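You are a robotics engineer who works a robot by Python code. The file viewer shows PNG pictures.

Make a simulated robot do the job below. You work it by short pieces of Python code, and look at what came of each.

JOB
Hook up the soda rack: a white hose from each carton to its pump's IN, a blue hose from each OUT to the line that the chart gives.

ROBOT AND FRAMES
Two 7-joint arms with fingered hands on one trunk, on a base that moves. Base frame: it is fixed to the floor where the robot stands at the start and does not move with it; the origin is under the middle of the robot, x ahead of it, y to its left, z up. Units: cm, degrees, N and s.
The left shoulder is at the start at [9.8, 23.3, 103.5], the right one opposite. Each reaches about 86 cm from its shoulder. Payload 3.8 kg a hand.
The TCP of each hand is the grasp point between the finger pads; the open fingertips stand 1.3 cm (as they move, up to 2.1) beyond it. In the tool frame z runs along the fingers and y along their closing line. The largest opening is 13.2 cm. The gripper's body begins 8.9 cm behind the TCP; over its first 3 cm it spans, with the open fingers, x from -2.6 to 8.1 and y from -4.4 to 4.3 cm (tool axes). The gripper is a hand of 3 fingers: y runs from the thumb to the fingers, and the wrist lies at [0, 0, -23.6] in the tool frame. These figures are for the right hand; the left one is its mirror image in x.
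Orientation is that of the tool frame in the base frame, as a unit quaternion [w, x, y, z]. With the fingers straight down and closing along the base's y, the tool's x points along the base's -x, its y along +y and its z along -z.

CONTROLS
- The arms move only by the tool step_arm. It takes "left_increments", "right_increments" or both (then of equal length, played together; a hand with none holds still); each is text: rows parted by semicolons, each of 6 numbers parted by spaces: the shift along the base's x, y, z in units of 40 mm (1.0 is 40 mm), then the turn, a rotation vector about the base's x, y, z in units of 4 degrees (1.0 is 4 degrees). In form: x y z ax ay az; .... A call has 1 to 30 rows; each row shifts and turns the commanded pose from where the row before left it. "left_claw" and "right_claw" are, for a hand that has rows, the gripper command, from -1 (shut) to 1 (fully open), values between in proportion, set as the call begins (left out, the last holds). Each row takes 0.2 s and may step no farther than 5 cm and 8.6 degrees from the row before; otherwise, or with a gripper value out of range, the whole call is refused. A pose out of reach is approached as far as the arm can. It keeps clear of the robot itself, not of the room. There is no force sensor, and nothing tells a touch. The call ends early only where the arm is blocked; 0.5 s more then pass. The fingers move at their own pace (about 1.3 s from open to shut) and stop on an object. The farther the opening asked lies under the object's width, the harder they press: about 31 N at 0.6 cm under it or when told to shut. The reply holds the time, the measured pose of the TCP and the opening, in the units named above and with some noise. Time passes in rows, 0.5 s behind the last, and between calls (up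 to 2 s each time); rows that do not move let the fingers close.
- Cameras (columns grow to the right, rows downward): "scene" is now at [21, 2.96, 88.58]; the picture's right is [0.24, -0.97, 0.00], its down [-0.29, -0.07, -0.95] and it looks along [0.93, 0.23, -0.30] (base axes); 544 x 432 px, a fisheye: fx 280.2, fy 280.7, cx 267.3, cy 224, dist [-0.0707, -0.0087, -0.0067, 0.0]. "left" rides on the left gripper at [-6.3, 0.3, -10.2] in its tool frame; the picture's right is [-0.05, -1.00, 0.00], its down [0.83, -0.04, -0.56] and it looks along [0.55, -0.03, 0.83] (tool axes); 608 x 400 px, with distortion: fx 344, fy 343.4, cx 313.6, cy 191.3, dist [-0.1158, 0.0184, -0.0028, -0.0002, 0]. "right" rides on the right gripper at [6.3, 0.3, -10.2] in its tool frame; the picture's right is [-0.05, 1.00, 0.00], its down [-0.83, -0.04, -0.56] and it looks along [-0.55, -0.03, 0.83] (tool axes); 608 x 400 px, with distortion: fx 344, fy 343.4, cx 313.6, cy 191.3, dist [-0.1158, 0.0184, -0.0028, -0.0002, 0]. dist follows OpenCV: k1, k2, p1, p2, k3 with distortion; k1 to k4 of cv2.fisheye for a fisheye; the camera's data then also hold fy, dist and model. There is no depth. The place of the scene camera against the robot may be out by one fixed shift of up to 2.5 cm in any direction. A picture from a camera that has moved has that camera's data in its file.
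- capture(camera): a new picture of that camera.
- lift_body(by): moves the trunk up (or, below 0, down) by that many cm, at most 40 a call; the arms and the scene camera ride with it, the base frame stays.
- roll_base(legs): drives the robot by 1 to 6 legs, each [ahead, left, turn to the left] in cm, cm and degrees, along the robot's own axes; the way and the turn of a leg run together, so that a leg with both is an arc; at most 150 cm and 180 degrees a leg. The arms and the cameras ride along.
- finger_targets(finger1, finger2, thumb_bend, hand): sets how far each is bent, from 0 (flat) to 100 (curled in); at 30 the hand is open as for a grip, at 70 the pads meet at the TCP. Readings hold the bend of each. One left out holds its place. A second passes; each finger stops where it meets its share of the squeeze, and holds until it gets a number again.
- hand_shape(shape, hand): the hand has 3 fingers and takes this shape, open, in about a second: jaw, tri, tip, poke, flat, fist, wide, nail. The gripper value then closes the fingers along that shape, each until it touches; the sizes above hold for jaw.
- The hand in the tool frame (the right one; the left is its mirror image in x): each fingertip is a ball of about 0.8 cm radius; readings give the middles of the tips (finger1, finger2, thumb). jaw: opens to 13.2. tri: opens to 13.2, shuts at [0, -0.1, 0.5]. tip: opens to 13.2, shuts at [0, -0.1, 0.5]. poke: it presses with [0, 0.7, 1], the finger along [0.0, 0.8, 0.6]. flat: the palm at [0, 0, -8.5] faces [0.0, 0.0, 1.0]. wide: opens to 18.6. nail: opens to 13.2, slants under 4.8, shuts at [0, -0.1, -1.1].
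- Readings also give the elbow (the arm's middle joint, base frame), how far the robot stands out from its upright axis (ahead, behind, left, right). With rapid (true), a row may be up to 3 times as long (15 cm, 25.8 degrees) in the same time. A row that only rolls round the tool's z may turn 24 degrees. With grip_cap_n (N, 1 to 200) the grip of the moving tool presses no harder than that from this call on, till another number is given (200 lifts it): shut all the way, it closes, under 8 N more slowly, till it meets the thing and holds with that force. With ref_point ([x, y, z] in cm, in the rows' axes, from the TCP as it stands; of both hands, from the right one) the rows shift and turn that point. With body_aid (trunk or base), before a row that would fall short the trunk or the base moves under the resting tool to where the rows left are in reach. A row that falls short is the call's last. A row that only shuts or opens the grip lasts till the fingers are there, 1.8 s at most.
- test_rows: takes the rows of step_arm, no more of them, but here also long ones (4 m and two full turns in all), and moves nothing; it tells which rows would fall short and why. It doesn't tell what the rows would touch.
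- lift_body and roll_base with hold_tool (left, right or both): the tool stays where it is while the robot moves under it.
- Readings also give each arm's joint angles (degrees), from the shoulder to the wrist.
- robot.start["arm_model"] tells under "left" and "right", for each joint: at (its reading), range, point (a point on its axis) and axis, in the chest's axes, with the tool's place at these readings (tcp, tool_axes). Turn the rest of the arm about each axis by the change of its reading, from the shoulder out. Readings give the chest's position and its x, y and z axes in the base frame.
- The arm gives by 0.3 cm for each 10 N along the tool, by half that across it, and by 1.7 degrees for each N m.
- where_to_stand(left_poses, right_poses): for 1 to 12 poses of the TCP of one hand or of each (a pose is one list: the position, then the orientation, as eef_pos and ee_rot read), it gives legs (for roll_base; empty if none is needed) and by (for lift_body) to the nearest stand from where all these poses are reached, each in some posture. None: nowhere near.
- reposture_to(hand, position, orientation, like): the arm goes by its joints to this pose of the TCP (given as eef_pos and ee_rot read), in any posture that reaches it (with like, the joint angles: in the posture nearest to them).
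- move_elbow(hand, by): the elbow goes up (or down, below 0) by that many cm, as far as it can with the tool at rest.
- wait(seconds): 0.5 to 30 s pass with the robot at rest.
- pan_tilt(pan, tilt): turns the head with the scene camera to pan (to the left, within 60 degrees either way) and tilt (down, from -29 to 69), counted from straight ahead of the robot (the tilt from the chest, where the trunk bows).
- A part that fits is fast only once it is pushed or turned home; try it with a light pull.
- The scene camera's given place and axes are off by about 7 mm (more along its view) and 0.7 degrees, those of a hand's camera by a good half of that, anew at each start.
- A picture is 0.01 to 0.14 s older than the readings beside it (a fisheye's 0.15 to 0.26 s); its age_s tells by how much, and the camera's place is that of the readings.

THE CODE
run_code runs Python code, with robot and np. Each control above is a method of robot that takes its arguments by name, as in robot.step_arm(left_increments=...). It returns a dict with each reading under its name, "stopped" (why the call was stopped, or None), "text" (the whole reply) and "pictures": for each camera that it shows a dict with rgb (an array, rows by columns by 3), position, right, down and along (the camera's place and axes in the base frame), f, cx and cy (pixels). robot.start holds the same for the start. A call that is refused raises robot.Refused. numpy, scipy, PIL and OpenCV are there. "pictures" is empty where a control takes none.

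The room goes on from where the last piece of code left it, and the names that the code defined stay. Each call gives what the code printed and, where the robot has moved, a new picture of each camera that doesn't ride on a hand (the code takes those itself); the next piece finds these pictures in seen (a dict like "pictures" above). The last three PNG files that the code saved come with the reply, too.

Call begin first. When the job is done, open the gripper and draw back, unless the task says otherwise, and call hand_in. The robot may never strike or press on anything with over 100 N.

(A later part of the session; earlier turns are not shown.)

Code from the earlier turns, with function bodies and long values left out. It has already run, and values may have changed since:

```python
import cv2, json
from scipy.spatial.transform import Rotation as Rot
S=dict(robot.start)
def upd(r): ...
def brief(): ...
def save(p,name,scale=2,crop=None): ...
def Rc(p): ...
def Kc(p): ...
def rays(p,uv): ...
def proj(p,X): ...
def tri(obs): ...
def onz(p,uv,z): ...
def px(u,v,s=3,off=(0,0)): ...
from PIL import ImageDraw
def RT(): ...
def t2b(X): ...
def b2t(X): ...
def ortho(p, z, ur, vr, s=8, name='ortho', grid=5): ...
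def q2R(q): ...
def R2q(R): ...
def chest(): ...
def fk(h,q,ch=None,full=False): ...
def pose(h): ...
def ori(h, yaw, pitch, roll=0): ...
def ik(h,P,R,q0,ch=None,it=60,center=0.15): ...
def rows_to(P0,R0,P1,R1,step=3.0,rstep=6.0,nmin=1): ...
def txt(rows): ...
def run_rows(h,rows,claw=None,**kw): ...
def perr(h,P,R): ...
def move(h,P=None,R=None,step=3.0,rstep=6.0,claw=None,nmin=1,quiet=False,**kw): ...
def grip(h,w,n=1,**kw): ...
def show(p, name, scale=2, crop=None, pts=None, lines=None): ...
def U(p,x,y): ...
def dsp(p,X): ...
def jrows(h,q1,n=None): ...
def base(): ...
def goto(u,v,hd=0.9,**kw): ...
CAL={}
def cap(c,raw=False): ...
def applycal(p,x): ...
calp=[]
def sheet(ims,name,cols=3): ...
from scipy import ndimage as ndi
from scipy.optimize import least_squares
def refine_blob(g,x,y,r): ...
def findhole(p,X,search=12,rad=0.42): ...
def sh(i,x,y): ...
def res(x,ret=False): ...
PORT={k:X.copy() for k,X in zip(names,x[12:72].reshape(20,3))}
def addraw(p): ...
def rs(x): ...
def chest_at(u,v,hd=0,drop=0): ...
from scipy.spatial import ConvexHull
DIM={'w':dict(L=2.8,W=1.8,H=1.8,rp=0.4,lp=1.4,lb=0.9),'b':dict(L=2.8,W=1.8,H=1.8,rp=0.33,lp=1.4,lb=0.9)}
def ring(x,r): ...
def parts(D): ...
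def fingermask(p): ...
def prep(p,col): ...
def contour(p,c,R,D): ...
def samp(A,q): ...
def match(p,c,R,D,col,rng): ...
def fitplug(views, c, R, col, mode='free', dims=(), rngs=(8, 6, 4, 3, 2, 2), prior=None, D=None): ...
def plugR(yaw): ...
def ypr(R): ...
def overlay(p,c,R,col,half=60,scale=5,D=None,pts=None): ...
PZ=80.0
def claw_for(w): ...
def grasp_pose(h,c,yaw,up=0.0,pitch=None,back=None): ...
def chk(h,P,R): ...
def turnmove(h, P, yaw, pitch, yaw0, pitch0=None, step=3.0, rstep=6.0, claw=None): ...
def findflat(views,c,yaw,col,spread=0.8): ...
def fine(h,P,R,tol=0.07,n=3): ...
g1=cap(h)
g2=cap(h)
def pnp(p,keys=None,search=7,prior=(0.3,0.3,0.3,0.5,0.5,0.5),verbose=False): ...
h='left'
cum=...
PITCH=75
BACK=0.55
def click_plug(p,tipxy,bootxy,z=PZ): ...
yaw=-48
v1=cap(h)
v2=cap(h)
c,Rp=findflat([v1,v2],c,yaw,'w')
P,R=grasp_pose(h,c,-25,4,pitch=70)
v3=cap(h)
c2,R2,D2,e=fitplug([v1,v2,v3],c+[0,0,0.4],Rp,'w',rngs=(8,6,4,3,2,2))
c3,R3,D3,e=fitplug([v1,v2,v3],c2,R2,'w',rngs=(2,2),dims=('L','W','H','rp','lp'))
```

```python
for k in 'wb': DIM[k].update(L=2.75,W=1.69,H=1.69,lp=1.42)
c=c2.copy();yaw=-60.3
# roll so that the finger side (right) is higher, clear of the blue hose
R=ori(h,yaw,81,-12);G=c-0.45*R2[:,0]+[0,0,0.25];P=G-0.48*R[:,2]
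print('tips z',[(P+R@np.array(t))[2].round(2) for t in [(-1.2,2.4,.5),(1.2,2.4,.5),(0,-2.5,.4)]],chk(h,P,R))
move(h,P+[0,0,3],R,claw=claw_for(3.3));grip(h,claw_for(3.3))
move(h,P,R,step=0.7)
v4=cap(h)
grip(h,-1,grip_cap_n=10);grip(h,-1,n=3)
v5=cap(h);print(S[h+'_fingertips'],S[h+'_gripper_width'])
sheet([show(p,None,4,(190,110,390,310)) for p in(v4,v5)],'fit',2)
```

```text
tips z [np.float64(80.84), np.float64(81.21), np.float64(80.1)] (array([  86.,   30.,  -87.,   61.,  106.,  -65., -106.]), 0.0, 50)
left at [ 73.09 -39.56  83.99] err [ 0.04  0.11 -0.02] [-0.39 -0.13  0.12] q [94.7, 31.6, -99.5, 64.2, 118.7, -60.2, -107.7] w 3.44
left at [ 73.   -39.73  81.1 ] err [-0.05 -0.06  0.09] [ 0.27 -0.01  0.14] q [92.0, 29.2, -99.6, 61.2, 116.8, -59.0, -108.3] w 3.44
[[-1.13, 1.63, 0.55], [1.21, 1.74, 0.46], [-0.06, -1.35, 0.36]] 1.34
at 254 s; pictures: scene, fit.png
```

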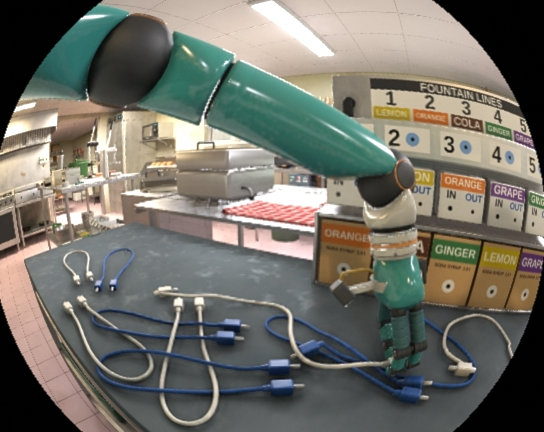

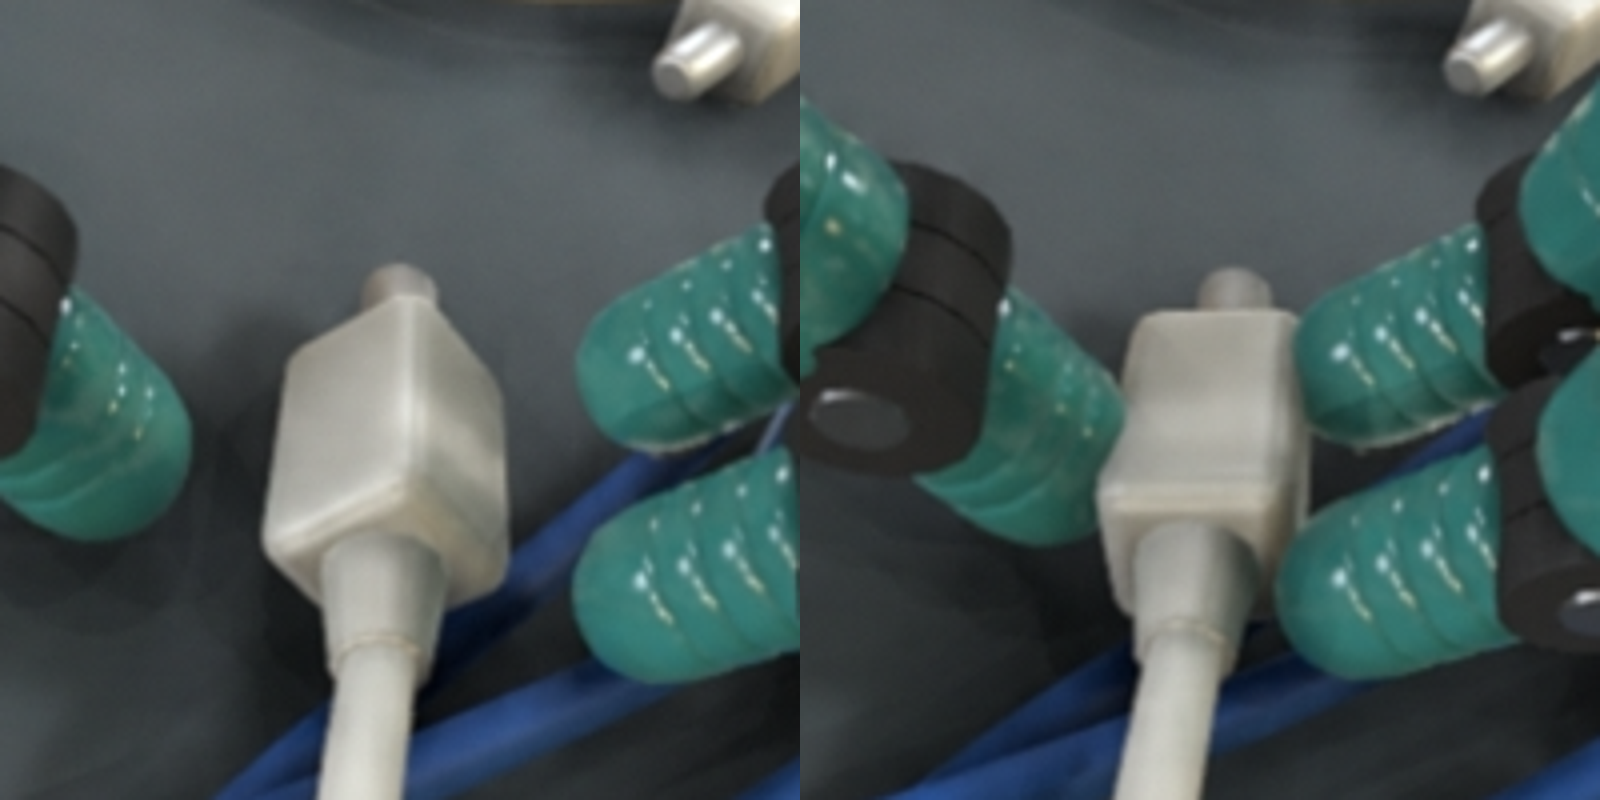

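```python
def fingermask(p):
    a=cv2.GaussianBlur(p['rgb'],(0,0),0.8).astype(float);R,G,B=a[...,0],a[...,1],a[...,2]
    m=(G-R>0.22*G+4)&(B<G*1.2)
    m=ndi.binary_fill_holes(ndi.binary_closing(ndi.binary_opening(m,iterations=1),iterations=2))
    return ndi.binary_dilation(m,iterations=3)
def nominal_inhand(h,pitch=None):
    R=ori(h,0,pitch or PITCH);Rp=plugR(0);c=0.48*R[:,2]+(BACK+0.1)*Rp[:,0]-np.array([0,0,0.28])
    return c@R,R.T@Rp
def score(p,c,R,col):
    C,t,n,w=match(p,c,R,DIM[col],col,3)
    if not C: return 0
    g=w*np.exp(-((np.array([o[4] for o in C])-t)*n).sum(1)**2/1.0);k=np.array([o[0] for o in C])
    return float(np.sum(g*np.where(k==1,2,1)))
def inhand(h,col,p=None,init=None,name='fit',verbose=True):
    p=p or cap(h);Pt,Rt=p['tool'];ct,Rtp=init or nominal_inhand(h);out=[]
    for dp in (-7,0,7):
      for dy in (-5,5):
        R0=Rt@Rtp@Rot.from_rotvec(np.radians([0,dp,dy])).as_matrix()
        c,R,_,e=fitplug([p],Pt+Rt@ct,R0,col,rngs=(7,5,3,2),prior=np.array([.6,.6,.6,15,15,15]))
        out.append((score(p,c,R,col),c,R))
    out.sort(key=lambda o:-o[0])
    c,R,_,e=fitplug([p],out[0][1],out[0][2],col,rngs=(2,2,1.5),prior=np.array([1,1,1,20,20,20]))
    ct,Rtp=(c-Pt)@Rt,Rt.T@R
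    if verbose:
        for s,c_,R_ in out[:3]: print('  cand %.0f'%s,(c_+2.795*R_[:,0]-Pt)@Rt,ypr(ori(h,0,PITCH)@Rt.T@R_))
    print('inhand c',ct,'tip',ct+2.795*Rtp[:,0],'ypr',ypr(ori(h,0,PITCH)@Rtp),'res %.2f'%e)
    if name: overlay(p,c,R,col,75,5).save(name+'.png')
    return ct,Rtp
grip(h,-1,n=3,grip_cap_n=25)
print(S[h+'_fingertips'],S[h+'_gripper_width'])
move(h,pose(h)[0]+[0,0,4],None,step=1)
move(h,t2b([76,-30,90]),ori(h,-30,78),step=2)
print(S[h+'_fingertips'],S[h+'_gripper_width'])
IH=inhand(h,'w')
```

```text
[[-1.19, 1.72, 0.58], [1.21, 1.74, 0.46], [-0.05, -1.06, 0.3]] 1.34
left at [ 72.9  -39.6   85.07] err [-0.05  0.13 -0.02] [ 0.11 -0.04  0.  ] q [96.1, 32.0, -99.5, 65.1, 118.5, -61.1, -106.9] w 1.34
left at [ 76.17 -30.01  90.17] err [ 0.17 -0.01  0.17] [-0.29  0.15  0.26] q [108.2, 46.6, -112.2, 84.4, 106.9, -49.1, -67.0] w 1.34
[[-1.19, 1.72, 0.58], [1.21, 1.74, 0.46], [-0.05, -1.06, 0.3]] 1.34
  cand 70 [3.5  0.48 2.31] [-3.79 -0.46 -4.04]
  cand 53 [3.11 0.49 1.86] [ -7.05   1.64 -14.36]
  cand 41 [ 3.13 -0.02  1.26] [ 4.22 -2.17 -9.11]
inhand c [0.9  0.28 1.75] tip [3.61 0.46 2.42] ypr [-3.77 -1.17 -3.57] res 0.19
at 258 s; pictures: scene, fit.png
```

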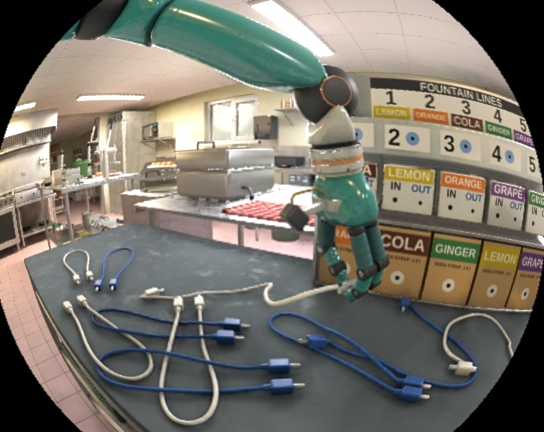

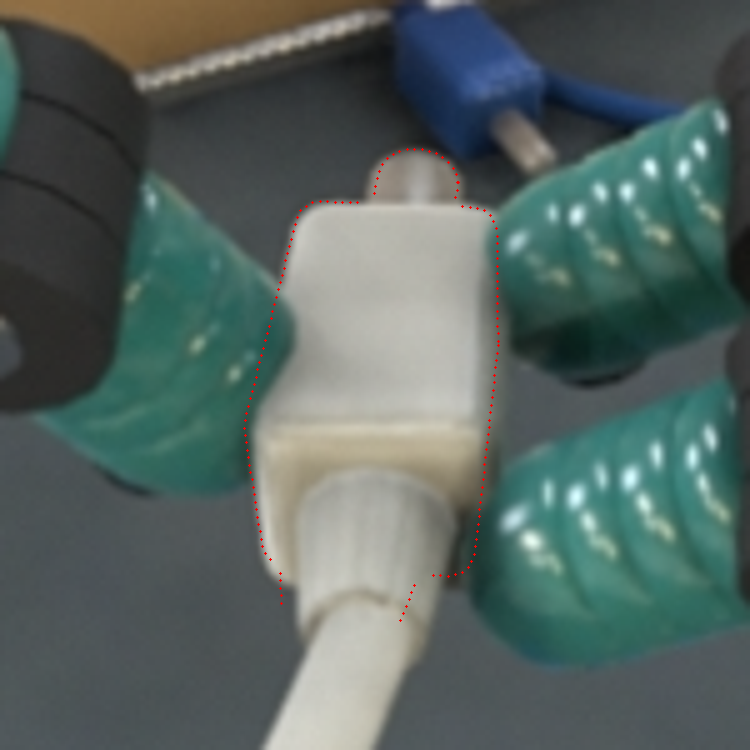

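```python
def caps(h,tips,Pt,Rt):
    o=[]
    for i,T in enumerate(tips):
        T=np.array(T,float)
        if i<2: J2=T+[0,1.6,-1.4];J1=T+[0,2.9,-4.6];J0=np.array([T[0],3.2,-9.5])
        else: J2=T+[0,-1.0,-1.45];J1=T+[0,-3.0,-4.3];J0=np.array([0,-3.2,-9.5])
        ex=np.array([.35,0,0])
        o+=[(T,J2,0.86),(J2-ex,J2+ex,1.05),(J2,J1,0.95),(J1-ex,J1+ex,1.3),(J1,J0,1.1)]
    return [(Rt@a+Pt,Rt@b+Pt,r) for a,b,r in o]
def occluded(o,X,cps,margin=0.08):
    d=X-o;L=np.linalg.norm(d,axis=1);d=d/L[:,None];bad=np.zeros(len(X),bool)
    for a,b,r in cps:
        for t in np.linspace(0,1,7):
            q=a+(b-a)*t-o;s=np.clip(d@q,0,L);bad|=np.linalg.norm(d*s[:,None]-q,axis=1)<r+margin
    return bad
def contour3(p,c,R,D,creases=True):
    # returns model points, pixel, normal, kind (0 body,1 pin,2 boot,3 crease)
    C=contour(p,c,R,D);ps=parts(D)
    X=[ps[k][i]*(1-s)+ps[k][j]*s for k,i,j,s,_,_ in C];q=[o[4] for o in C];n=[o[5] for o in C];kd=[o[0] for o in C]
    if creases:
        o=(p['position']-c)@R;hb=np.array([D['L'],D['W'],D['H']])/2
        hl=[(lambda uv:uv[ConvexHull(uv).vertices].astype(np.float32))(proj(p,P@R.T+c)) for P in ps]
        front=[2,3] if o[0]<0 else [1]
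        for a in range(3):
            for b in range(a+1,3):
                sa,sb=np.sign(o[a]),np.sign(o[b]);e=3-a-b;nr=np.linalg.norm(o)
                if (abs(o[a])-hb[a])/nr<0.2 or (abs(o[b])-hb[b])/nr<0.2: continue
                ts=np.arange(-hb[e]+0.3,hb[e]-0.29,0.08);Y=np.zeros((len(ts),3));Y[:,e]=ts;Y[:,a]=sa*(hb[a]-0.059);Y[:,b]=sb*(hb[b]-0.059)
                uv=proj(p,Y@R.T+c);t=uv[-1]-uv[0];t/=np.linalg.norm(t)
                for y,u in zip(Y,uv):
                    if any(cv2.pointPolygonTest(hl[j],(float(u[0]),float(u[1])),True)>-2 for j in front): continue
                    X.append(y);q.append(u);n.append([t[1],-t[0]]);kd.append(3)
    X,q,n,kd=np.array(X),np.array(q),np.array(n),np.array(kd)
    H,W=p['rgb'].shape[:2];ok=(q[:,0]>4)&(q[:,0]<W-5)&(q[:,1]>4)&(q[:,1]<H-5)
    if 'occ' in p: ok&=~occluded(p['position'],X@R.T+c,p['occ'])
    return X[ok],q[ok],n[ok],kd[ok]
def match3(p,c,R,D,col,rng,creases=True):
    F=prep(p,col);X,q,n,k=contour3(p,c,R,D,creases)
    if len(X)==0: return X,q,n,np.zeros(0),k,q
    s=np.arange(-rng,rng+.01,0.25);Q=q[:,None]+s[None,:,None]*n[:,None]
    gm=np.linalg.norm(samp(p['_A'],Q-n[:,None])-samp(p['_A'],Q+n[:,None]),axis=2)/1.7
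    g=np.minimum(gm,40)+0.15*gm
    if col=='b' or p.get('plain',False):
        gi=samp(F,Q-n[:,None])-samp(F,Q+n[:,None])
        g=np.where(((k==0)|(k==2))[:,None],np.sqrt(np.maximum(gi,0)*gm),g)
    g=g*np.exp(-0.5*(s/(rng*1.0))**2)
    j=g.argmax(1);w=np.clip(g.max(1)/np.where(k==3,14,20),0,1)*((j>0)&(j<len(s)-1));w[g.max(1)<4]=0
    t=q+s[j][:,None]*n
    ti=np.clip(np.round(t).astype(int),0,[F.shape[1]-1,F.shape[0]-1])
    if 'occ' not in p: w=w*~p['_M'][ti[:,1],ti[:,0]]
    w=w*np.where(k==3,0.6,1)
    return X,t,n,w,k,q
def fit3(views,c,R,col,rngs=(5,4,3,2,2),prior=(1,1,1,15,15,15),creases=True,vsig=0.0):
    D=DIM[col];c=np.array(c,float);c0,R0=c.copy(),R.copy();prior=np.array(prior,float);nv=len(views)
    off=np.zeros((nv,3))
    for rng in rngs:
        M=[match3(p,c+off[i],R,D,col,rng,creases) for i,p in enumerate(views)]
        def f(x):
            R2=R@Rot.from_rotvec(np.radians(x[3:6])).as_matrix();c2=c+x[:3];o=[]
            of=off.copy()
            if vsig: of[1:]=x[6:].reshape(-1,3)
            for i,(p,(X,t,n,w,k,q)) in enumerate(zip(views,M)):
                if len(X): o.append(((proj(p,X@R2.T+c2+of[i])-t)*n).sum(1)*w*2)
            o=np.concatenate(o);o=np.sign(o)*1.5*np.sqrt(np.log1p((o/1.5)**2))
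            return np.r_[o,np.r_[(c2-c0)@R0,np.degrees(Rot.from_matrix(R0.T@R2).as_rotvec())]/prior*3,(x[6:]/vsig*3 if vsig else [])]
        x0=np.r_[np.zeros(6),off[1:].ravel() if vsig else []]
        s=least_squares(f,x0,max_nfev=12,x_scale=np.r_[.1,.1,.1,2,2,2,[.1]*(len(x0)-6)])
        x=s.x;c=c+x[:3];R=R@Rot.from_rotvec(np.radians(x[3:6])).as_matrix()
        if vsig: off[1:]=x[6:].reshape(-1,3)
    sc=0;tot=0
    for i,p in enumerate(views):
        X,t,n,w,k,q=match3(p,c+off[i],R,D,col,2.5,creases)
        if len(X): wk=np.where(k==1,2,1);sc+=np.sum(wk*w*np.exp(-((q-t)*n).sum(1)**2/1.0));tot+=np.sum(wk*np.where(k==3,.6,1))
    return c,R,sc/max(tot,1),off
def overlay(p,c,R,col,half=60,scale=5,D=None,pts=None):
    d=dsp(p,c)[0];im=show(p,None,scale,(d[0]-half,d[1]-half,d[0]+half,d[1]+half),pts=pts)
    sc,crop,flip,W,H=p['_view'];dr=ImageDraw.Draw(im)
    X,q,n,k=contour3(p,c,R,D or DIM[col])
    for qq,kk in zip(q,k):
        qq=np.array([W-1,H-1])-qq if flip else qq;x,y=(qq-crop[:2]+.5)*sc-.5
        dr.ellipse([x-1,y-1,x+1,y+1],fill=(255,0,0) if kk<3 else (255,0,255))
    return im
def sideview(h,yaw,pit,dist=10,up=1.5):
    o='right' if h=='left' else 'left';Pt,Rt=pose(h)
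    R=ori(o,yaw,pit);return Pt+1.8*(Rt[:,0] if h=='left' else -Rt[:,0])-dist*plugR(yaw)[:,0]+[0,0,up],R
move(h,t2b([76,-32,94]),ori(h,-30,76),step=2)
P,R=sideview(h,70,48,10,2.5);print(chk('right',P,R))
move('right',P+t2b([-3,-8,3]),R,claw=1);move('right',P,R)
w0=cap('left');w1=cap('right')
P,R=sideview(h,80,60,9,3);print(chk('right',P,R));move('right',P,R)
w2=cap('right')
Pt,Rt=w0['tool']
for p in(w0,w1,w2): p['occ']=caps(h,w0['tips'],Pt,Rt)
ct,Rtp=np.array([0.5,0.25,1.0]),nominal_inhand(h)[1]@Rot.from_rotvec(np.radians([-15,0,-3])).as_matrix()
for vs in ([w0],[w0,w1],[w0,w1,w2]):
    c,R,sc,off=fit3(vs,Pt+Rt@ct,Rt@Rtp,'w',rngs=(7,6,5,4,3,2,2),vsig=0.08 if len(vs)>1 else 0)
    print(len(vs),'c',(c-Pt)@Rt,'tip',(c+2.795*R[:,0]-Pt)@Rt,ypr(ori(h,0,PITCH)@Rt.T@R),round(sc,2),off.ravel())
sheet([overlay(w0,c,R,'w',70,4.3),overlay(w1,c+off[1],R,'w',50,6),overlay(w2,c+off[2],R,'w',50,6)],'fit',3)
```

```text
left at [ 75.89 -32.2   93.86] err [-0.11 -0.2  -0.14] [0.41 0.34 0.08] q [112.2, 46.6, -111.4, 87.0, 106.7, -50.4, -63.6] w 1.34
(array([  71.,   44.,  -53.,   94.,   83.,  -58., -103.]), 0.0, 50)
right at [ 71.07 -50.43  99.92] err [0.08 0.04 0.14] [0.21 0.32 0.08] q [63.8, 55.7, -43.0, 103.8, 89.7, -62.9, -106.2] w 13.16
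right at [ 74.09 -42.5   96.83] err [ 0.11 -0.03  0.05] [-0.13 -0.06  0.19] q [68.8, 42.1, -49.2, 93.5, 81.1, -60.8, -103.3] w 13.16
(array([  81.,   36.,  -55.,   76.,   90.,  -73., -118.]), 0.0, 42)
right at [ 75.98 -41.81  97.25] err [-0.03 -0.01 -0.09] [-0.11  0.15 -0.21] q [79.8, 34.8, -52.9, 76.2, 88.0, -74.2, -117.2] w 13.16
1 c [0.4  0.37 1.15] tip [3.09 0.45 1.91] [-1.73  0.85 -2.68] 0.85 [0. 0. 0.]
2 c [0.17 0.4  0.79] tip [2.83 0.47 1.64] [-1.35  2.78 -2.81] 0.68 [ 0.    0.    0.   -0.07  0.02  0.01]
3 c [0.17 0.4  0.78] tip [2.83 0.48 1.64] [-1.5   2.97 -3.44] 0.62 [ 0.    0.    0.   -0.07  0.01  0.01  0.01  0.02  0.01]
at 265 s; pictures: scene, fit.png
```

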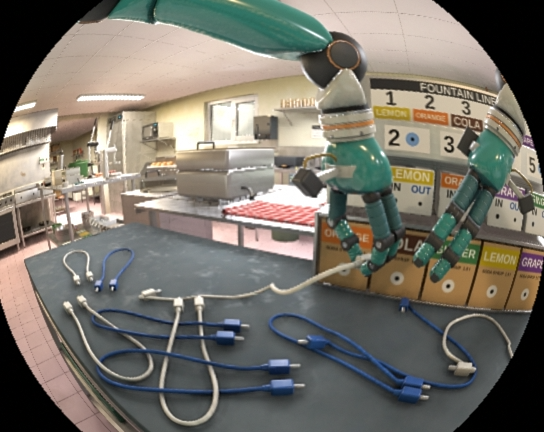

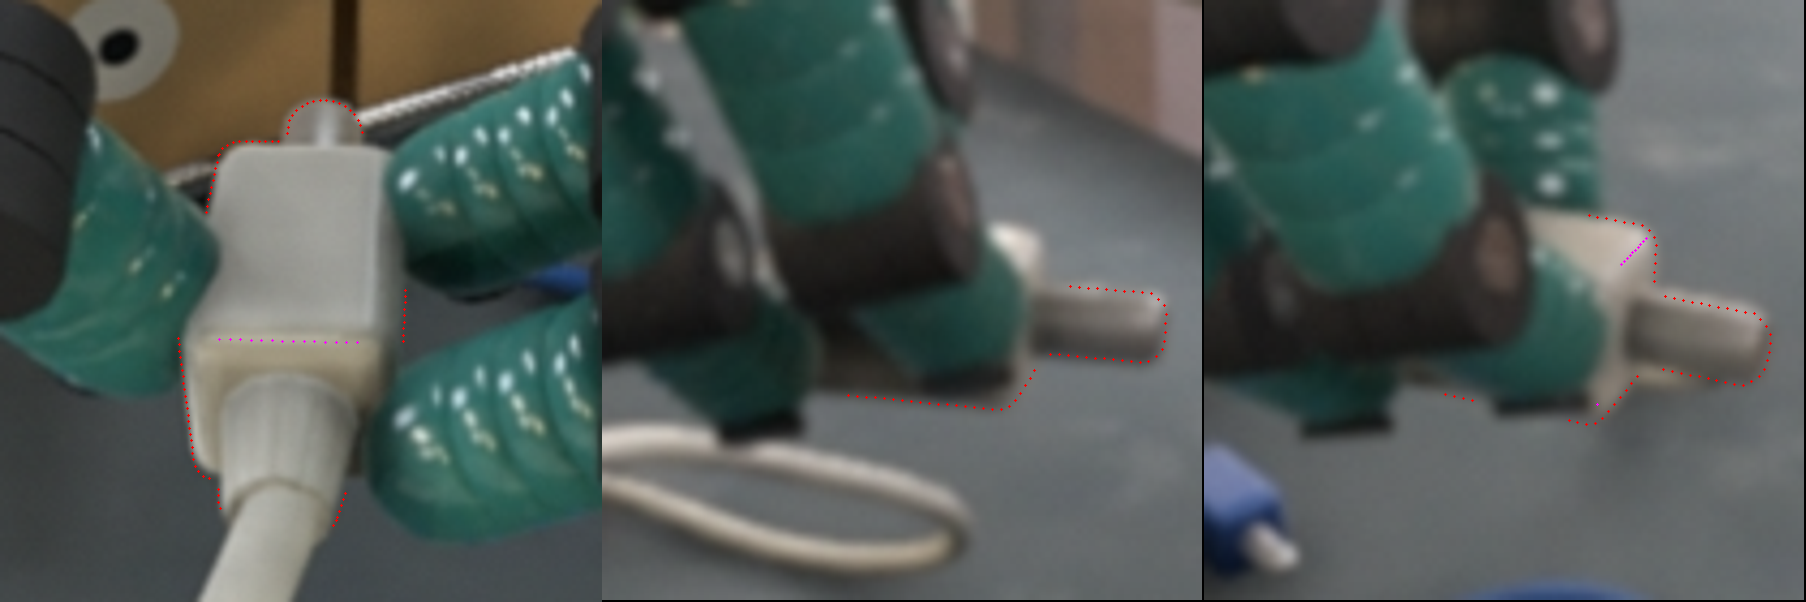

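```python
IH=((c-Pt)@Rt,Rt.T@R)
move('right',P+t2b([-3,-8,3]) if False else pose('right')[0]+t2b([-4,-8,4]),None)
move('right',t2b([60,-70,104]),ori('right',0,70),claw=0)
r=upd(robot.roll_base(legs=[[-1,0,0],[0,0,-30]],hold_tool='left'))
print(r['stopped'],base(),b2t(pose('left')[0]),S['left_joint angles'],b2t(pose('right')[0]))
upd(robot.pan_tilt(pan=35,tilt=25))
```

```text
right at [ 71.92 -49.82 101.23] err [-0.06 -0.01 -0.02] [ 0.09 -0.19 -0.22] q [76.0, 50.2, -48.0, 93.1, 93.8, -77.7, -114.3] w 13.16
right at [ 59.88 -70.1  104.17] err [-0.12 -0.1   0.17] [-0.21  0.01  0.03] q [69.3, 85.7, -42.6, 133.5, 85.4, -88.1, -24.3] w 6.55
None [ 19.02 -43.04 -29.9 ] [ 75.89 -32.06  93.84] [116.2, 90.7, -125.4, 115.3, 90.0, -50.3, -46.8] [ 40.35 -86.33 104.07]
at 278 s; pictures: scene
```

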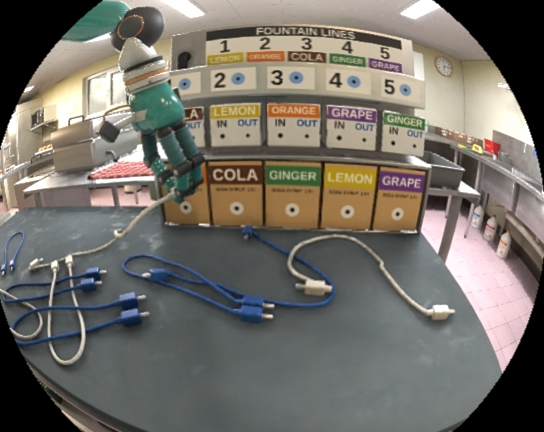

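```python
UX=t2b([1,0,0])
def ins_pose(h,IH,X,gap,roll=0):
    ct,Rtp=IH;R0=ori(h,0,PITCH);a=R0@Rtp[:,0];ax=np.cross(a,UX);s=np.linalg.norm(ax)
    R=Rot.from_rotvec(ax/max(s,1e-9)*np.arctan2(s,a@UX)).as_matrix()@R0
    if roll: R=Rot.from_rotvec(UX*np.radians(roll)).as_matrix()@R
    return X-gap*UX-R@(ct+2.795*Rtp[:,0]),R
def tipnow(h,IH):
    P,R=pose(h);return P+R@(IH[0]+2.795*IH[1][:,0])
def onplane(p,uv,X):
    d=rays(p,uv)[0];return p['position']+d*((X-p['position'])@UX)/(d@UX)
def holecenter(p,k,search=12):
    # rectified view of the panel round the port; dark blob centre
    X=PORT[k];s=40;n=int(1.3*s);g=(np.arange(-n,n+1))/s
    vv,zz=np.meshgrid(-g,-g);W=X+np.outer(vv.ravel(),t2b([0,1,0]))+np.outer(zz.ravel(),[0,0,1])
    uv=proj(p,W).reshape(2*n+1,2*n+1,2);im=samp(p['rgb'].astype(np.float32),uv);gr=im[...,1:].mean(2)
    r=(0.43 if k[0] in'CI' else 0.35)*s;yy,xx=np.mgrid[-n:n+1,-n:n+1];d=np.hypot(xx,yy)
    K=(d<r*0.9)/(d<r*0.9).sum()-((d>r*1.1)&(d<r*1.5)&(yy<r*.5))/((d>r*1.1)&(d<r*1.5)&(yy<r*.5)).sum()
    m=int(r*1.6);K=K[n-m:n+m+1,n-m:n+m+1].astype(np.float32)
    f=cv2.filter2D(gr,-1,K);f[d>0.6*s]=1e9;y,x=np.unravel_index(f.argmin(),f.shape)
    # radial edge fit
    cx,cy=float(x),float(y)
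    for it in range(3):
        an=np.radians(np.arange(0,360,10));rs=np.arange(r*.5,r*1.6,0.5)
        Q=np.stack([cx+np.outer(np.cos(an),rs),cy+np.outer(np.sin(an),rs)],2);v=samp(gr,Q);gd=np.gradient(cv2.GaussianBlur(v,(9,1),2),axis=1)
        j=gd.argmax(1);ok=gd.max(1)>0.4*np.median(gd.max(1));E=Q[np.arange(len(an)),j][ok]
        so=least_squares(lambda a:np.hypot(E[:,0]-a[0],E[:,1]-a[1])-a[2],[cx,cy,r],loss='cauchy',f_scale=0.7);cx,cy,rr=so.x
    return X+t2b([0,-(cx-n)/s,-(cy-n)/s]),rr/s,float(-f.min()),float(np.median(np.abs(so.fun))/s)
def align(h,IH,k,gap,R,newgap=None,tol=0.05,n=3,keep=None):
    for i in range(n+1):
        p=cap(h);X,rr,con,rs=holecenter(p,k);e=b2t(tipnow(h,IH)-X)
        print('  gap %.2f  dv %.2f dz %.2f | hole off'%(-e[0],e[1],e[2]),b2t(X-PORT[k])[1:],'r %.2f con %.0f res %.3f'%(rr,con,rs))
        if keep is not None: keep.append(p)
        if (np.hypot(e[1],e[2])<tol and abs(e[0]+gap)<0.2) or i==n or con<25: break
        tt=IH[0]+2.795*IH[1][:,0]
        move(h,X-gap*UX-R@tt,R,quiet=True)
    return p,e
def view_ins(h,IH,p,col,k,half=75,scale=5):
    Pt,Rt=p['tool'];p['occ']=caps(h,p['tips'],Pt,Rt)
    return overlay(p,Pt+Rt@IH[0],Rt@IH[1],col,half,scale,pts=[PORT[k]])
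k='C1';P,R=ins_pose(h,IH,PORT[k],1.5);print(chk(h,P+3*UX,R))
move(h,P-4*UX+[0,0,1],R,step=2)
move(h,P,R,step=1.2)
p1,e=align(h,IH,k,1.5,R)
move(h,pose(h)[0]+0.8*UX,R,quiet=True)
p2,e=align(h,IH,k,0.7,R)
sheet([view_ins(h,IH,p,'w',k,90,4.5) for p in(p1,p2)],'fit',2)
```

```text
(array([  82.,   78., -101.,   77.,   90.,  -47.,  -38.]), 0.0, 46)
left at [ 84.68 -25.34  85.55] err [ 0.07 -0.12  0.01] [-0.37  0.16  0.21] q [98.7, 83.7, -123.0, 96.7, 83.2, -41.2, -20.8] w 1.33
left at [ 88.38 -25.19  84.55] err [-0.24  0.03  0.01] [ 0.39  0.06 -0.02] q [94.9, 78.9, -120.6, 86.0, 90.0, -40.1, -29.1] w 1.33
  gap 1.74  dv 0.01 dz 0.14 | hole off [ 0.02 -0.13] r 0.46 con 70 res 0.003
  gap 1.29  dv -0.07 dz 0.05 | hole off [ 0.03 -0.07] r 0.47 con 53 res 0.010
  gap 1.52  dv 0.07 dz -0.29 | hole off [0.01 0.03] r 0.45 con 80 res 0.007
  gap 1.63  dv -0.13 dz 0.16 | hole off [ 0.08 -0.11] r 0.47 con 57 res 0.005
  gap 0.55  dv 0.54 dz -0.06 | hole off [-0.55  0.21] r 0.54 con 24 res 0.025
at 286 s; pictures: scene, fit.png
```

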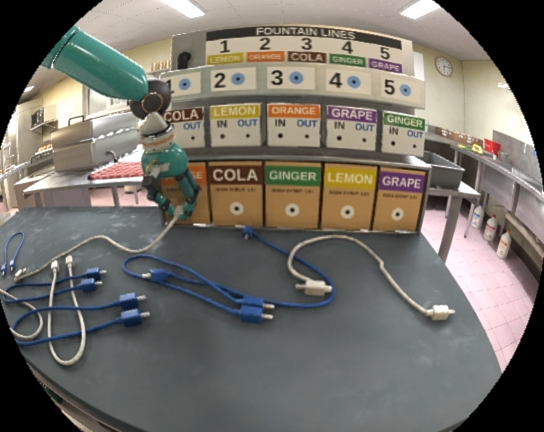

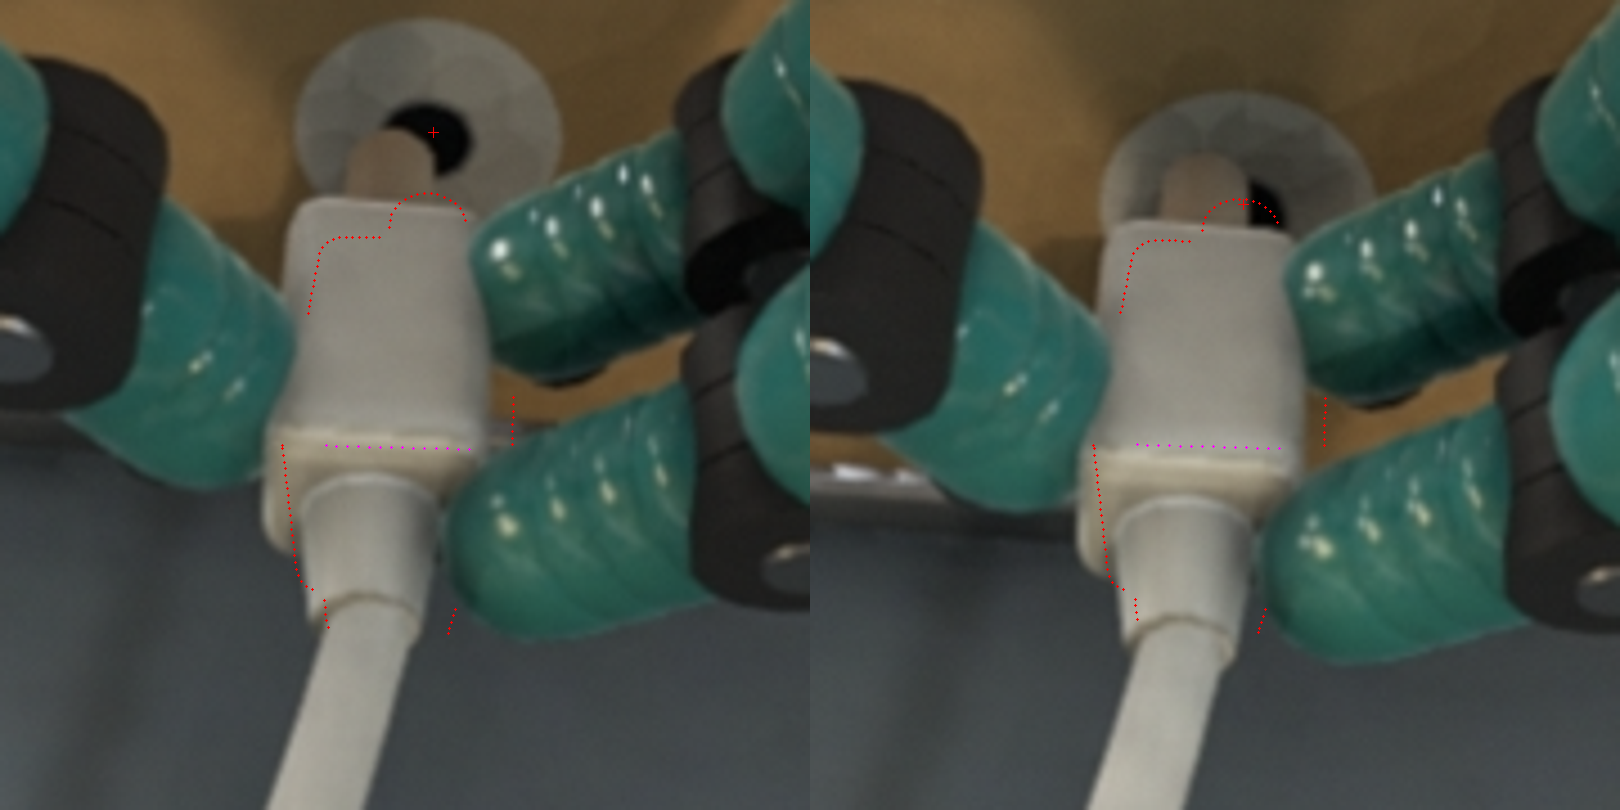

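```python
move(h,pose(h)[0]-2*UX,R)
print(S[h+'_fingertips'],S[h+'_gripper_width'],S[h+'_bend'])
MOUNT={}
for hh in('left','right'):
    ps=[p for p in calp+[g1,g2,v1,v2,v3,v4,v5,w0,w1,w2,p1,p2] if p['cam']==hh]
    T=np.array([(p['raw'][0]-p['tool'][0])@p['tool'][1] for p in ps]);Rs=Rot.from_matrix([p['tool'][1].T@p['raw'][1] for p in ps])
    print(hh,len(ps),T.mean(0),T.std(0),np.degrees((Rs*Rs.mean().inv()).as_rotvec()).std(0))
    MOUNT[hh]=(T.mean(0),Rs.mean().as_matrix())
print(np.array([(p['raw'][0]-p['tool'][0])@p['tool'][1] for p in (w0,p1,p2)]))
for p in (w0,p1,p2): print(p['tips'].tolist())
sheet([show(p,None,4,(190,110,390,310)) for p in(w0,p1)],'fit',2)
```

```text
left at [ 87.36 -25.18  84.53] err [-0.2   0.04 -0.15] [-0.04 -0.01 -0.21] q [95.1, 80.5, -120.4, 89.1, 87.6, -40.1, -26.8] w 1.33
[[-1.24, 1.54, 0.54], [1.17, 1.6, 0.41], [-0.05, -1.06, 0.3]] 1.33 [65.0, 65.0, 67.0]
left 16 [ -6.32   0.33 -10.21] [0.06 0.08 0.05] [0.09 0.08 0.07]
right 11 [  6.33   0.35 -10.21] [0.07 0.11 0.07] [0.08 0.06 0.11]
[[ -6.37   0.47 -10.14]
 [ -6.32   0.25 -10.28]
 [ -6.49   0.31 -10.21]]
[[-1.19, 1.62, 0.61], [1.21, 1.74, 0.46], [-0.05, -1.06, 0.3]]
[[-1.24, 1.54, 0.54], [1.17, 1.6, 0.41], [-0.05, -1.06, 0.3]]
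[[-1.24, 1.54, 0.54], [1.17, 1.6, 0.41], [-0.05, -1.06, 0.3]]
at 287 s; pictures: scene, fit.png
```

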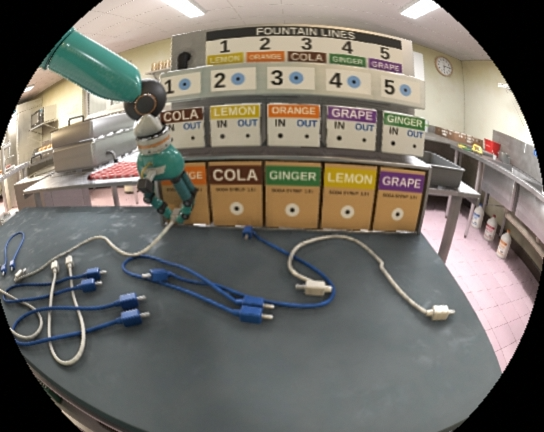

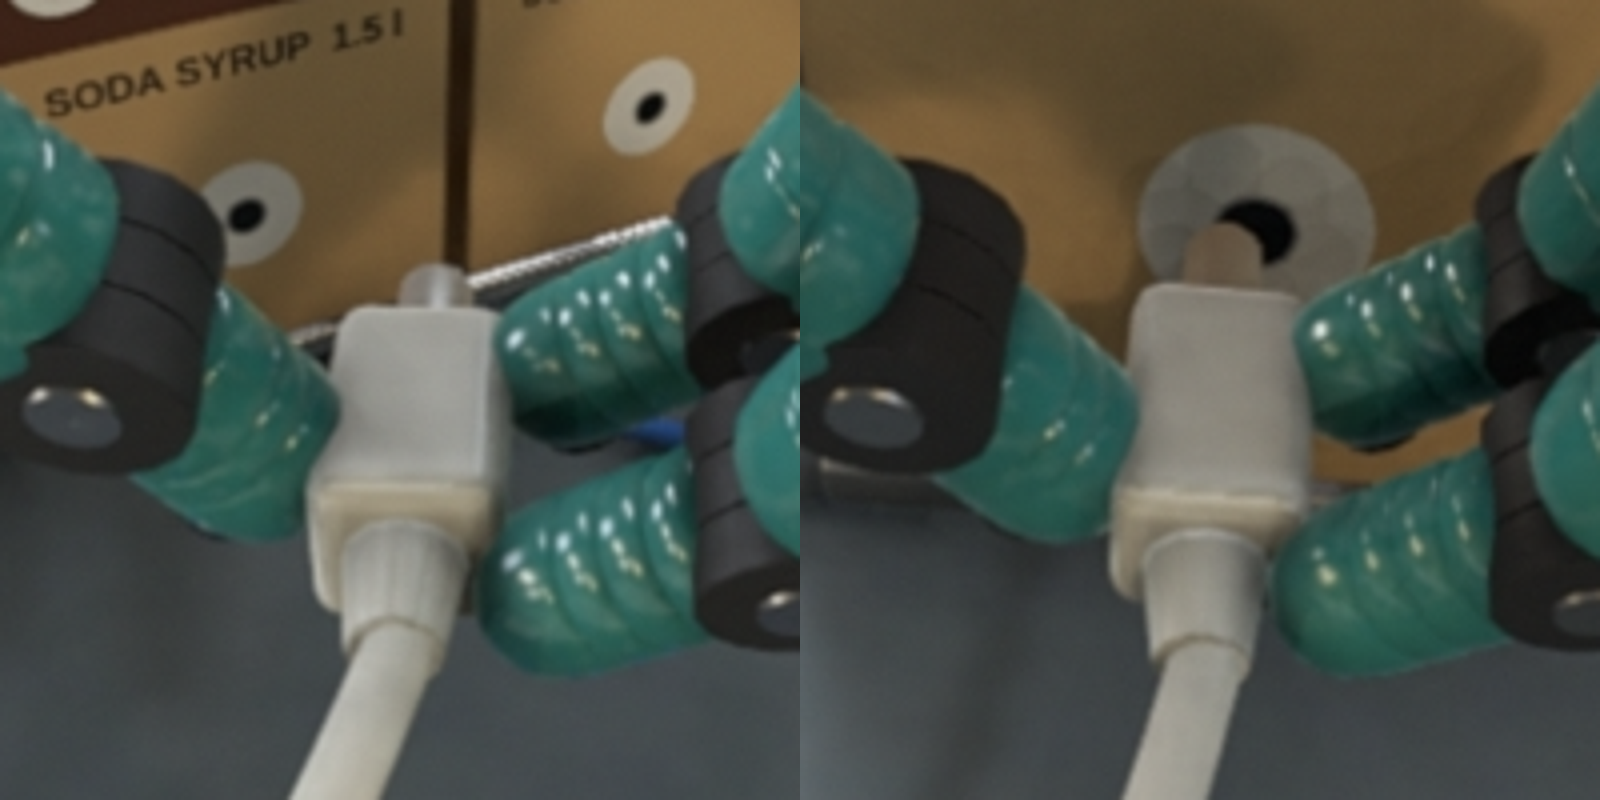

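```python
def cap(c,raw=False):
    r=robot.capture(camera=c); upd(r); p=r['pictures'][c]
    p['cam']=c;p['raw']=(np.array(p['position'],float),Rc(p))
    if c!='scene':
        T,Rm=MOUNT[c];Rt=p['raw'][1]@Rm.T;p['tool']=(p['raw'][0]-Rt@T,Rt);p['tips']=np.array(S[c+'_fingertips'])
        p['read']=pose(c)
        S[c+'_eef_pos']=list(p['tool'][0]);S[c+'_ee_rot']=R2q(Rt)
    if c in CAL and not raw: applycal(p,CAL[c])
    return p
def other(h): return 'right' if h=='left' else 'left'
def measure(h,col,views,init,name='fit',tries=((0,0,0),(0,-7,0),(0,7,0),(0,0,6),(0,0,-6))):
    w0=views[0];Pt,Rt=w0['tool']
    for p in views: p['occ']=caps(h,w0['tips'],Pt,Rt)
    out=[]
    for t in tries:
        c,R,sc,off=fit3(views,Pt+Rt@init[0],Rt@init[1]@Rot.from_rotvec(np.radians(t)).as_matrix(),col,rngs=(8,6,5,4,3,2,2),vsig=0.05)
        out.append((sc,c,R,off))
    out.sort(key=lambda o:-o[0])
    for sc,c,R,off in out[:3]: print('  sc %.2f c'%sc,(c-Pt)@Rt,'tip',(c+2.795*R[:,0]-Pt)@Rt,'ypr',ypr(ori(h,0,PITCH)@Rt.T@R),'off',np.abs(off).max().round(2))
    sc,c,R,off=out[0]
    sheet([overlay(p,c+off[i],R,col,70 if i==0 else 50,4.3 if i==0 else 6) for i,p in enumerate(views)],name,len(views))
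    return (c-Pt)@Rt,Rt.T@R
move(h,t2b([70,-36,92]),ori(h,-5,77),step=2)
for yaw,pit in[(75,45),(85,45),(85,55),(92,55)]:
    P,R=sideview(h,yaw,pit,10,2);print(yaw,pit,chk('right',P,R))
P,R=sideview(h,82,48,10,2)
move('right',t2b([52,-66,102]),ori('right',40,55),claw=1)
move('right',P+t2b([-2,-7,2]),R);move('right',P,R);upd(robot.wait(seconds=0.5))
w0=cap('left');w1=cap('right')
P,R=sideview(h,90,58,9,3);print(chk('right',P,R));move('right',P,R);upd(robot.wait(seconds=0.5))
w2=cap('right')
IH=measure(h,'w',[w0,w1,w2],(IH[0],IH[1]@Rot.from_rotvec(np.radians([0,-6,0])).as_matrix()))
```

```text
left at [ 70.1  -35.91  92.25] err [0.1  0.09 0.25] [ 0.06 -0.18  0.48] q [110.2, 83.1, -117.5, 125.3, 79.0, -58.5, 0.5] w 1.34
75 45 (array([  80.,   10.,  -56.,   63.,   96.,  -64., -138.]), 0.0, 33)
85 45 (array([  86.,    0.,  -50.,   39.,  101.,  -75., -160.]), 0.0, 12)
85 55 (array([  91.,   -1.,  -55.,   38.,   98.,  -76., -155.]), 0.0, 17)
92 55 (array([ 100.,  -12.,  -53.,    8.,  103.,  -83., -172.]), 2.43, 0)
right at [ 52.05 -66.07 102.02] err [ 0.05 -0.07  0.02] [-0.19  0.06  0.2 ] q [70.3, 57.4, -48.0, 125.7, 82.7, -69.6, -79.4] w 13.16
right at [ 68.36 -52.94  96.73] err [-0.1   0.01  0.07] [0.09 0.4  0.36] q [81.8, 14.8, -52.1, 59.0, 101.0, -76.1, -149.7] w 13.16
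right at [ 70.56 -46.01  94.65] err [ 0.1  -0.06 -0.01] [-0.03 -0.38 -0.37] q [85.1, 4.6, -54.8, 49.7, 99.2, -70.8, -149.5] w 13.16
(array([ 101.,  -12.,  -53.,   12.,   99.,  -82., -170.]), 0.0, 2)
right at [ 71.59 -45.01  95.58] err [-0.03  0.06  0.06] [0.37 0.05 0.23] q [99.8, -10.2, -54.4, 16.5, 100.7, -81.4, -167.9] w 13.16
  sc 0.68 c [0.45 0.22 0.9 ] tip [3.24 0.2  1.11] ypr [  0.33 -10.86   2.69] off 0.04
  sc 0.68 c [0.45 0.22 0.91] tip [3.23 0.2  1.1 ] ypr [  0.35 -11.07   2.7 ] off 0.04
  sc 0.67 c [0.43 0.22 0.91] tip [3.22 0.2  1.08] ypr [  0.43 -11.37   1.88] off 0.04
at 298 s; pictures: scene, fit.png
```

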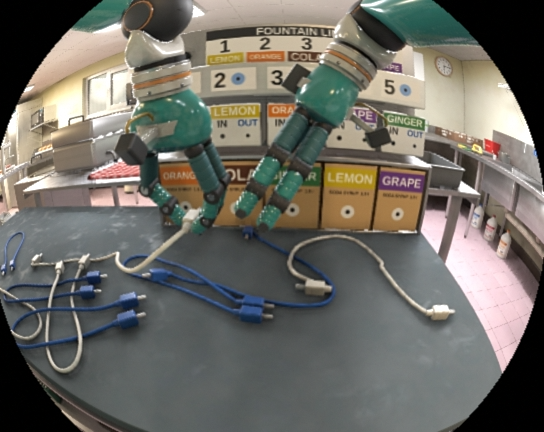

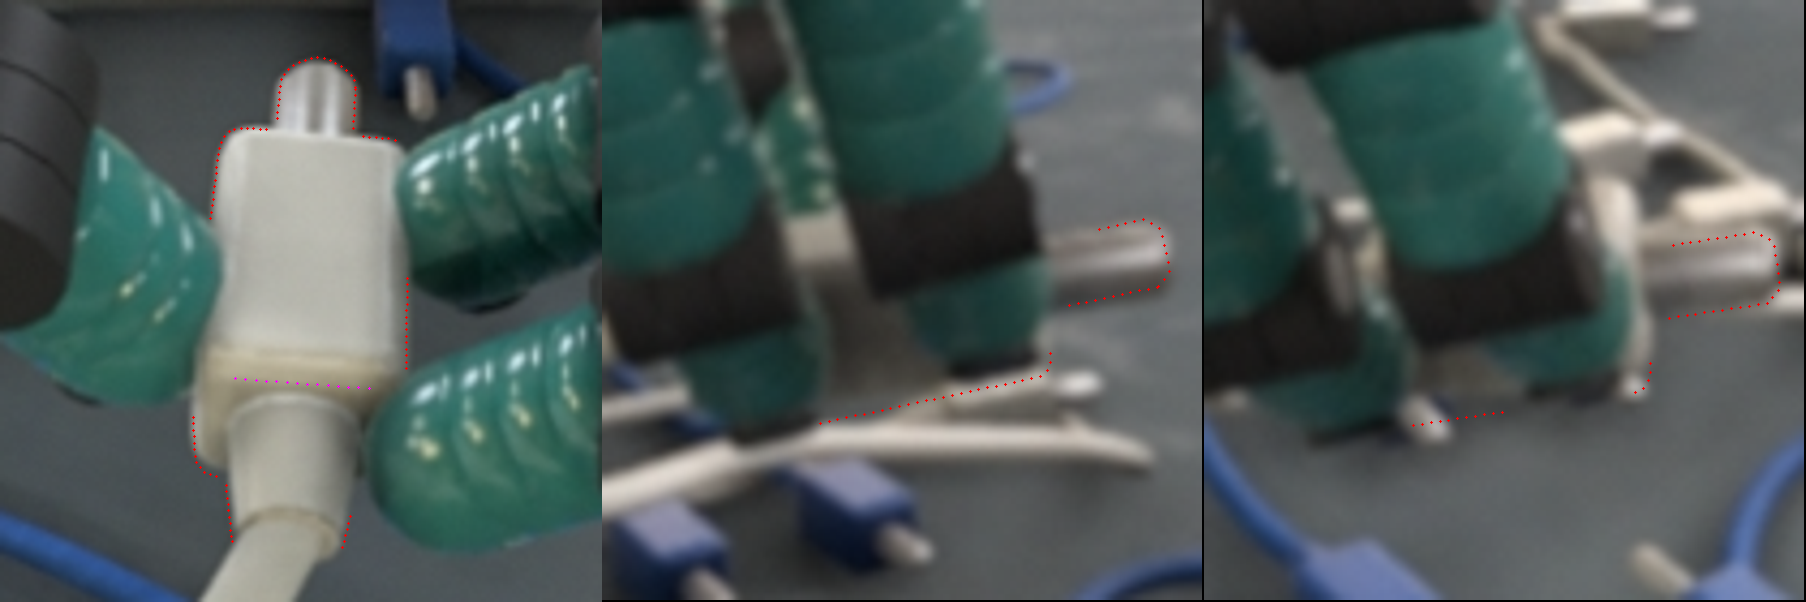

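```python
move('right',pose('right')[0]+t2b([-4,-8,4]),ori('right',70,55))
move('right',t2b([48,-76,104]),ori('right',0,70),claw=0)
h='left'
R=ori(h,0,PITCH);P=t2b([83,-25,80.8])
move(h,P+[0,0,5],R,step=2);move(h,P,R,step=0.7)
va=cap(h)
grip(h,claw_for(2.5),n=3,grip_cap_n=200)
vb=cap(h);print(S[h+'_fingertips'],b2t(vb['tool'][0]))
sheet([show(p,None,4,(190,110,390,310)) for p in(va,vb)],'fit',2)
```

```text
right at [ 67.73 -53.12  99.68] err [ 0.14 -0.22  0.08] [-0.18  0.08  0.01] q [85.9, 20.6, -55.9, 73.9, 93.9, -72.9, -124.5] w 13.16
right at [ 47.91 -75.94 103.97] err [-0.09  0.06 -0.03] [ 0.08 -0.17 -0.16] q [79.8, 66.7, -51.0, 128.3, 84.2, -86.9, -40.7] w 6.55
left at [ 83.24 -25.1   85.65] err [ 0.24 -0.1  -0.15] [ 0.15  0.13 -0.27] q [99.6, 85.5, -122.5, 98.5, 86.1, -43.3, -25.2] w 1.27
left at [ 82.98 -24.89  80.98] err [-0.02  0.11  0.18] [-0.21 -0.29  0.26] q [94.5, 81.3, -124.4, 96.0, 82.6, -36.6, -20.2] w 1.27
[[-1.2, 1.23, 0.32], [1.22, 1.93, 0.54], [0.08, -1.35, 0.19]] [ 82.9  -24.86  80.94]
at 308 s; pictures: scene, fit.png
```

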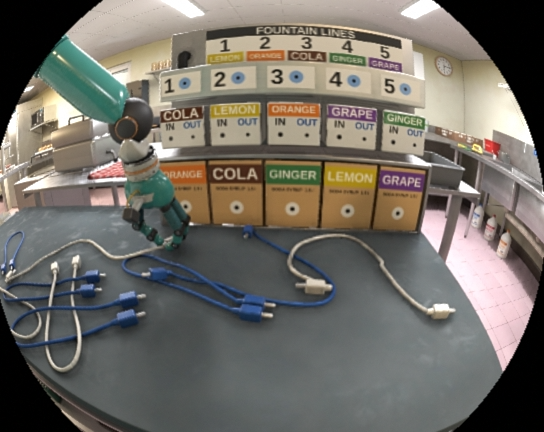

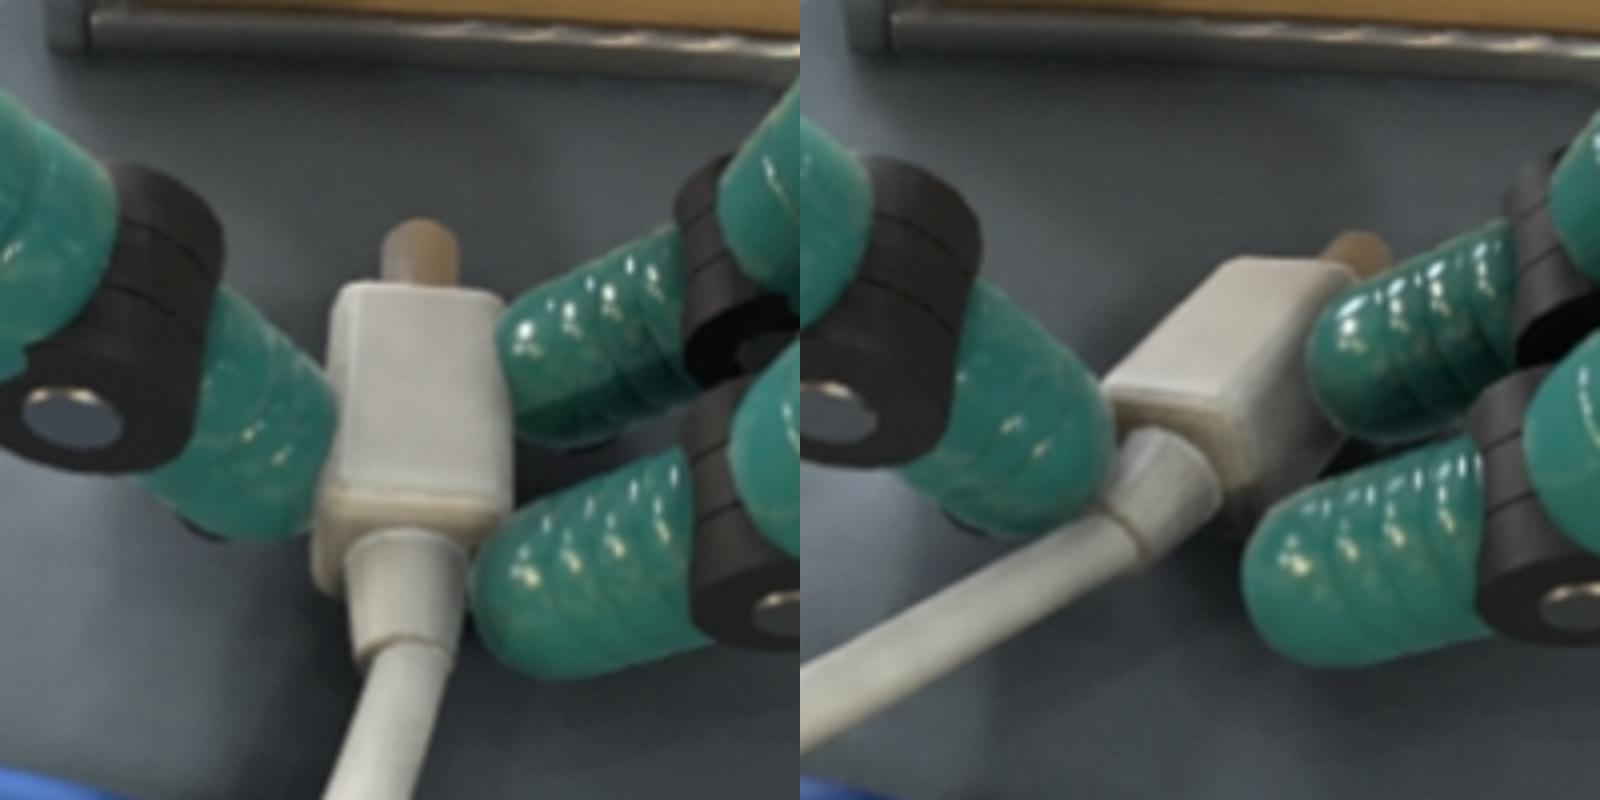

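```python
grip(h,claw_for(5),n=3)
move(h,pose(h)[0]+[0,0,3],None,step=1)
p=cap(h);show(p,'l',2)
```

```text
left at [ 82.79 -24.99  83.98] err [-0.17 -0.13  0.04] [0. 0. 0.] q [97.8, 84.7, -123.2, 98.5, 84.2, -40.6, -22.6] w 5.19
at 311 s; pictures: scene, l.png
```

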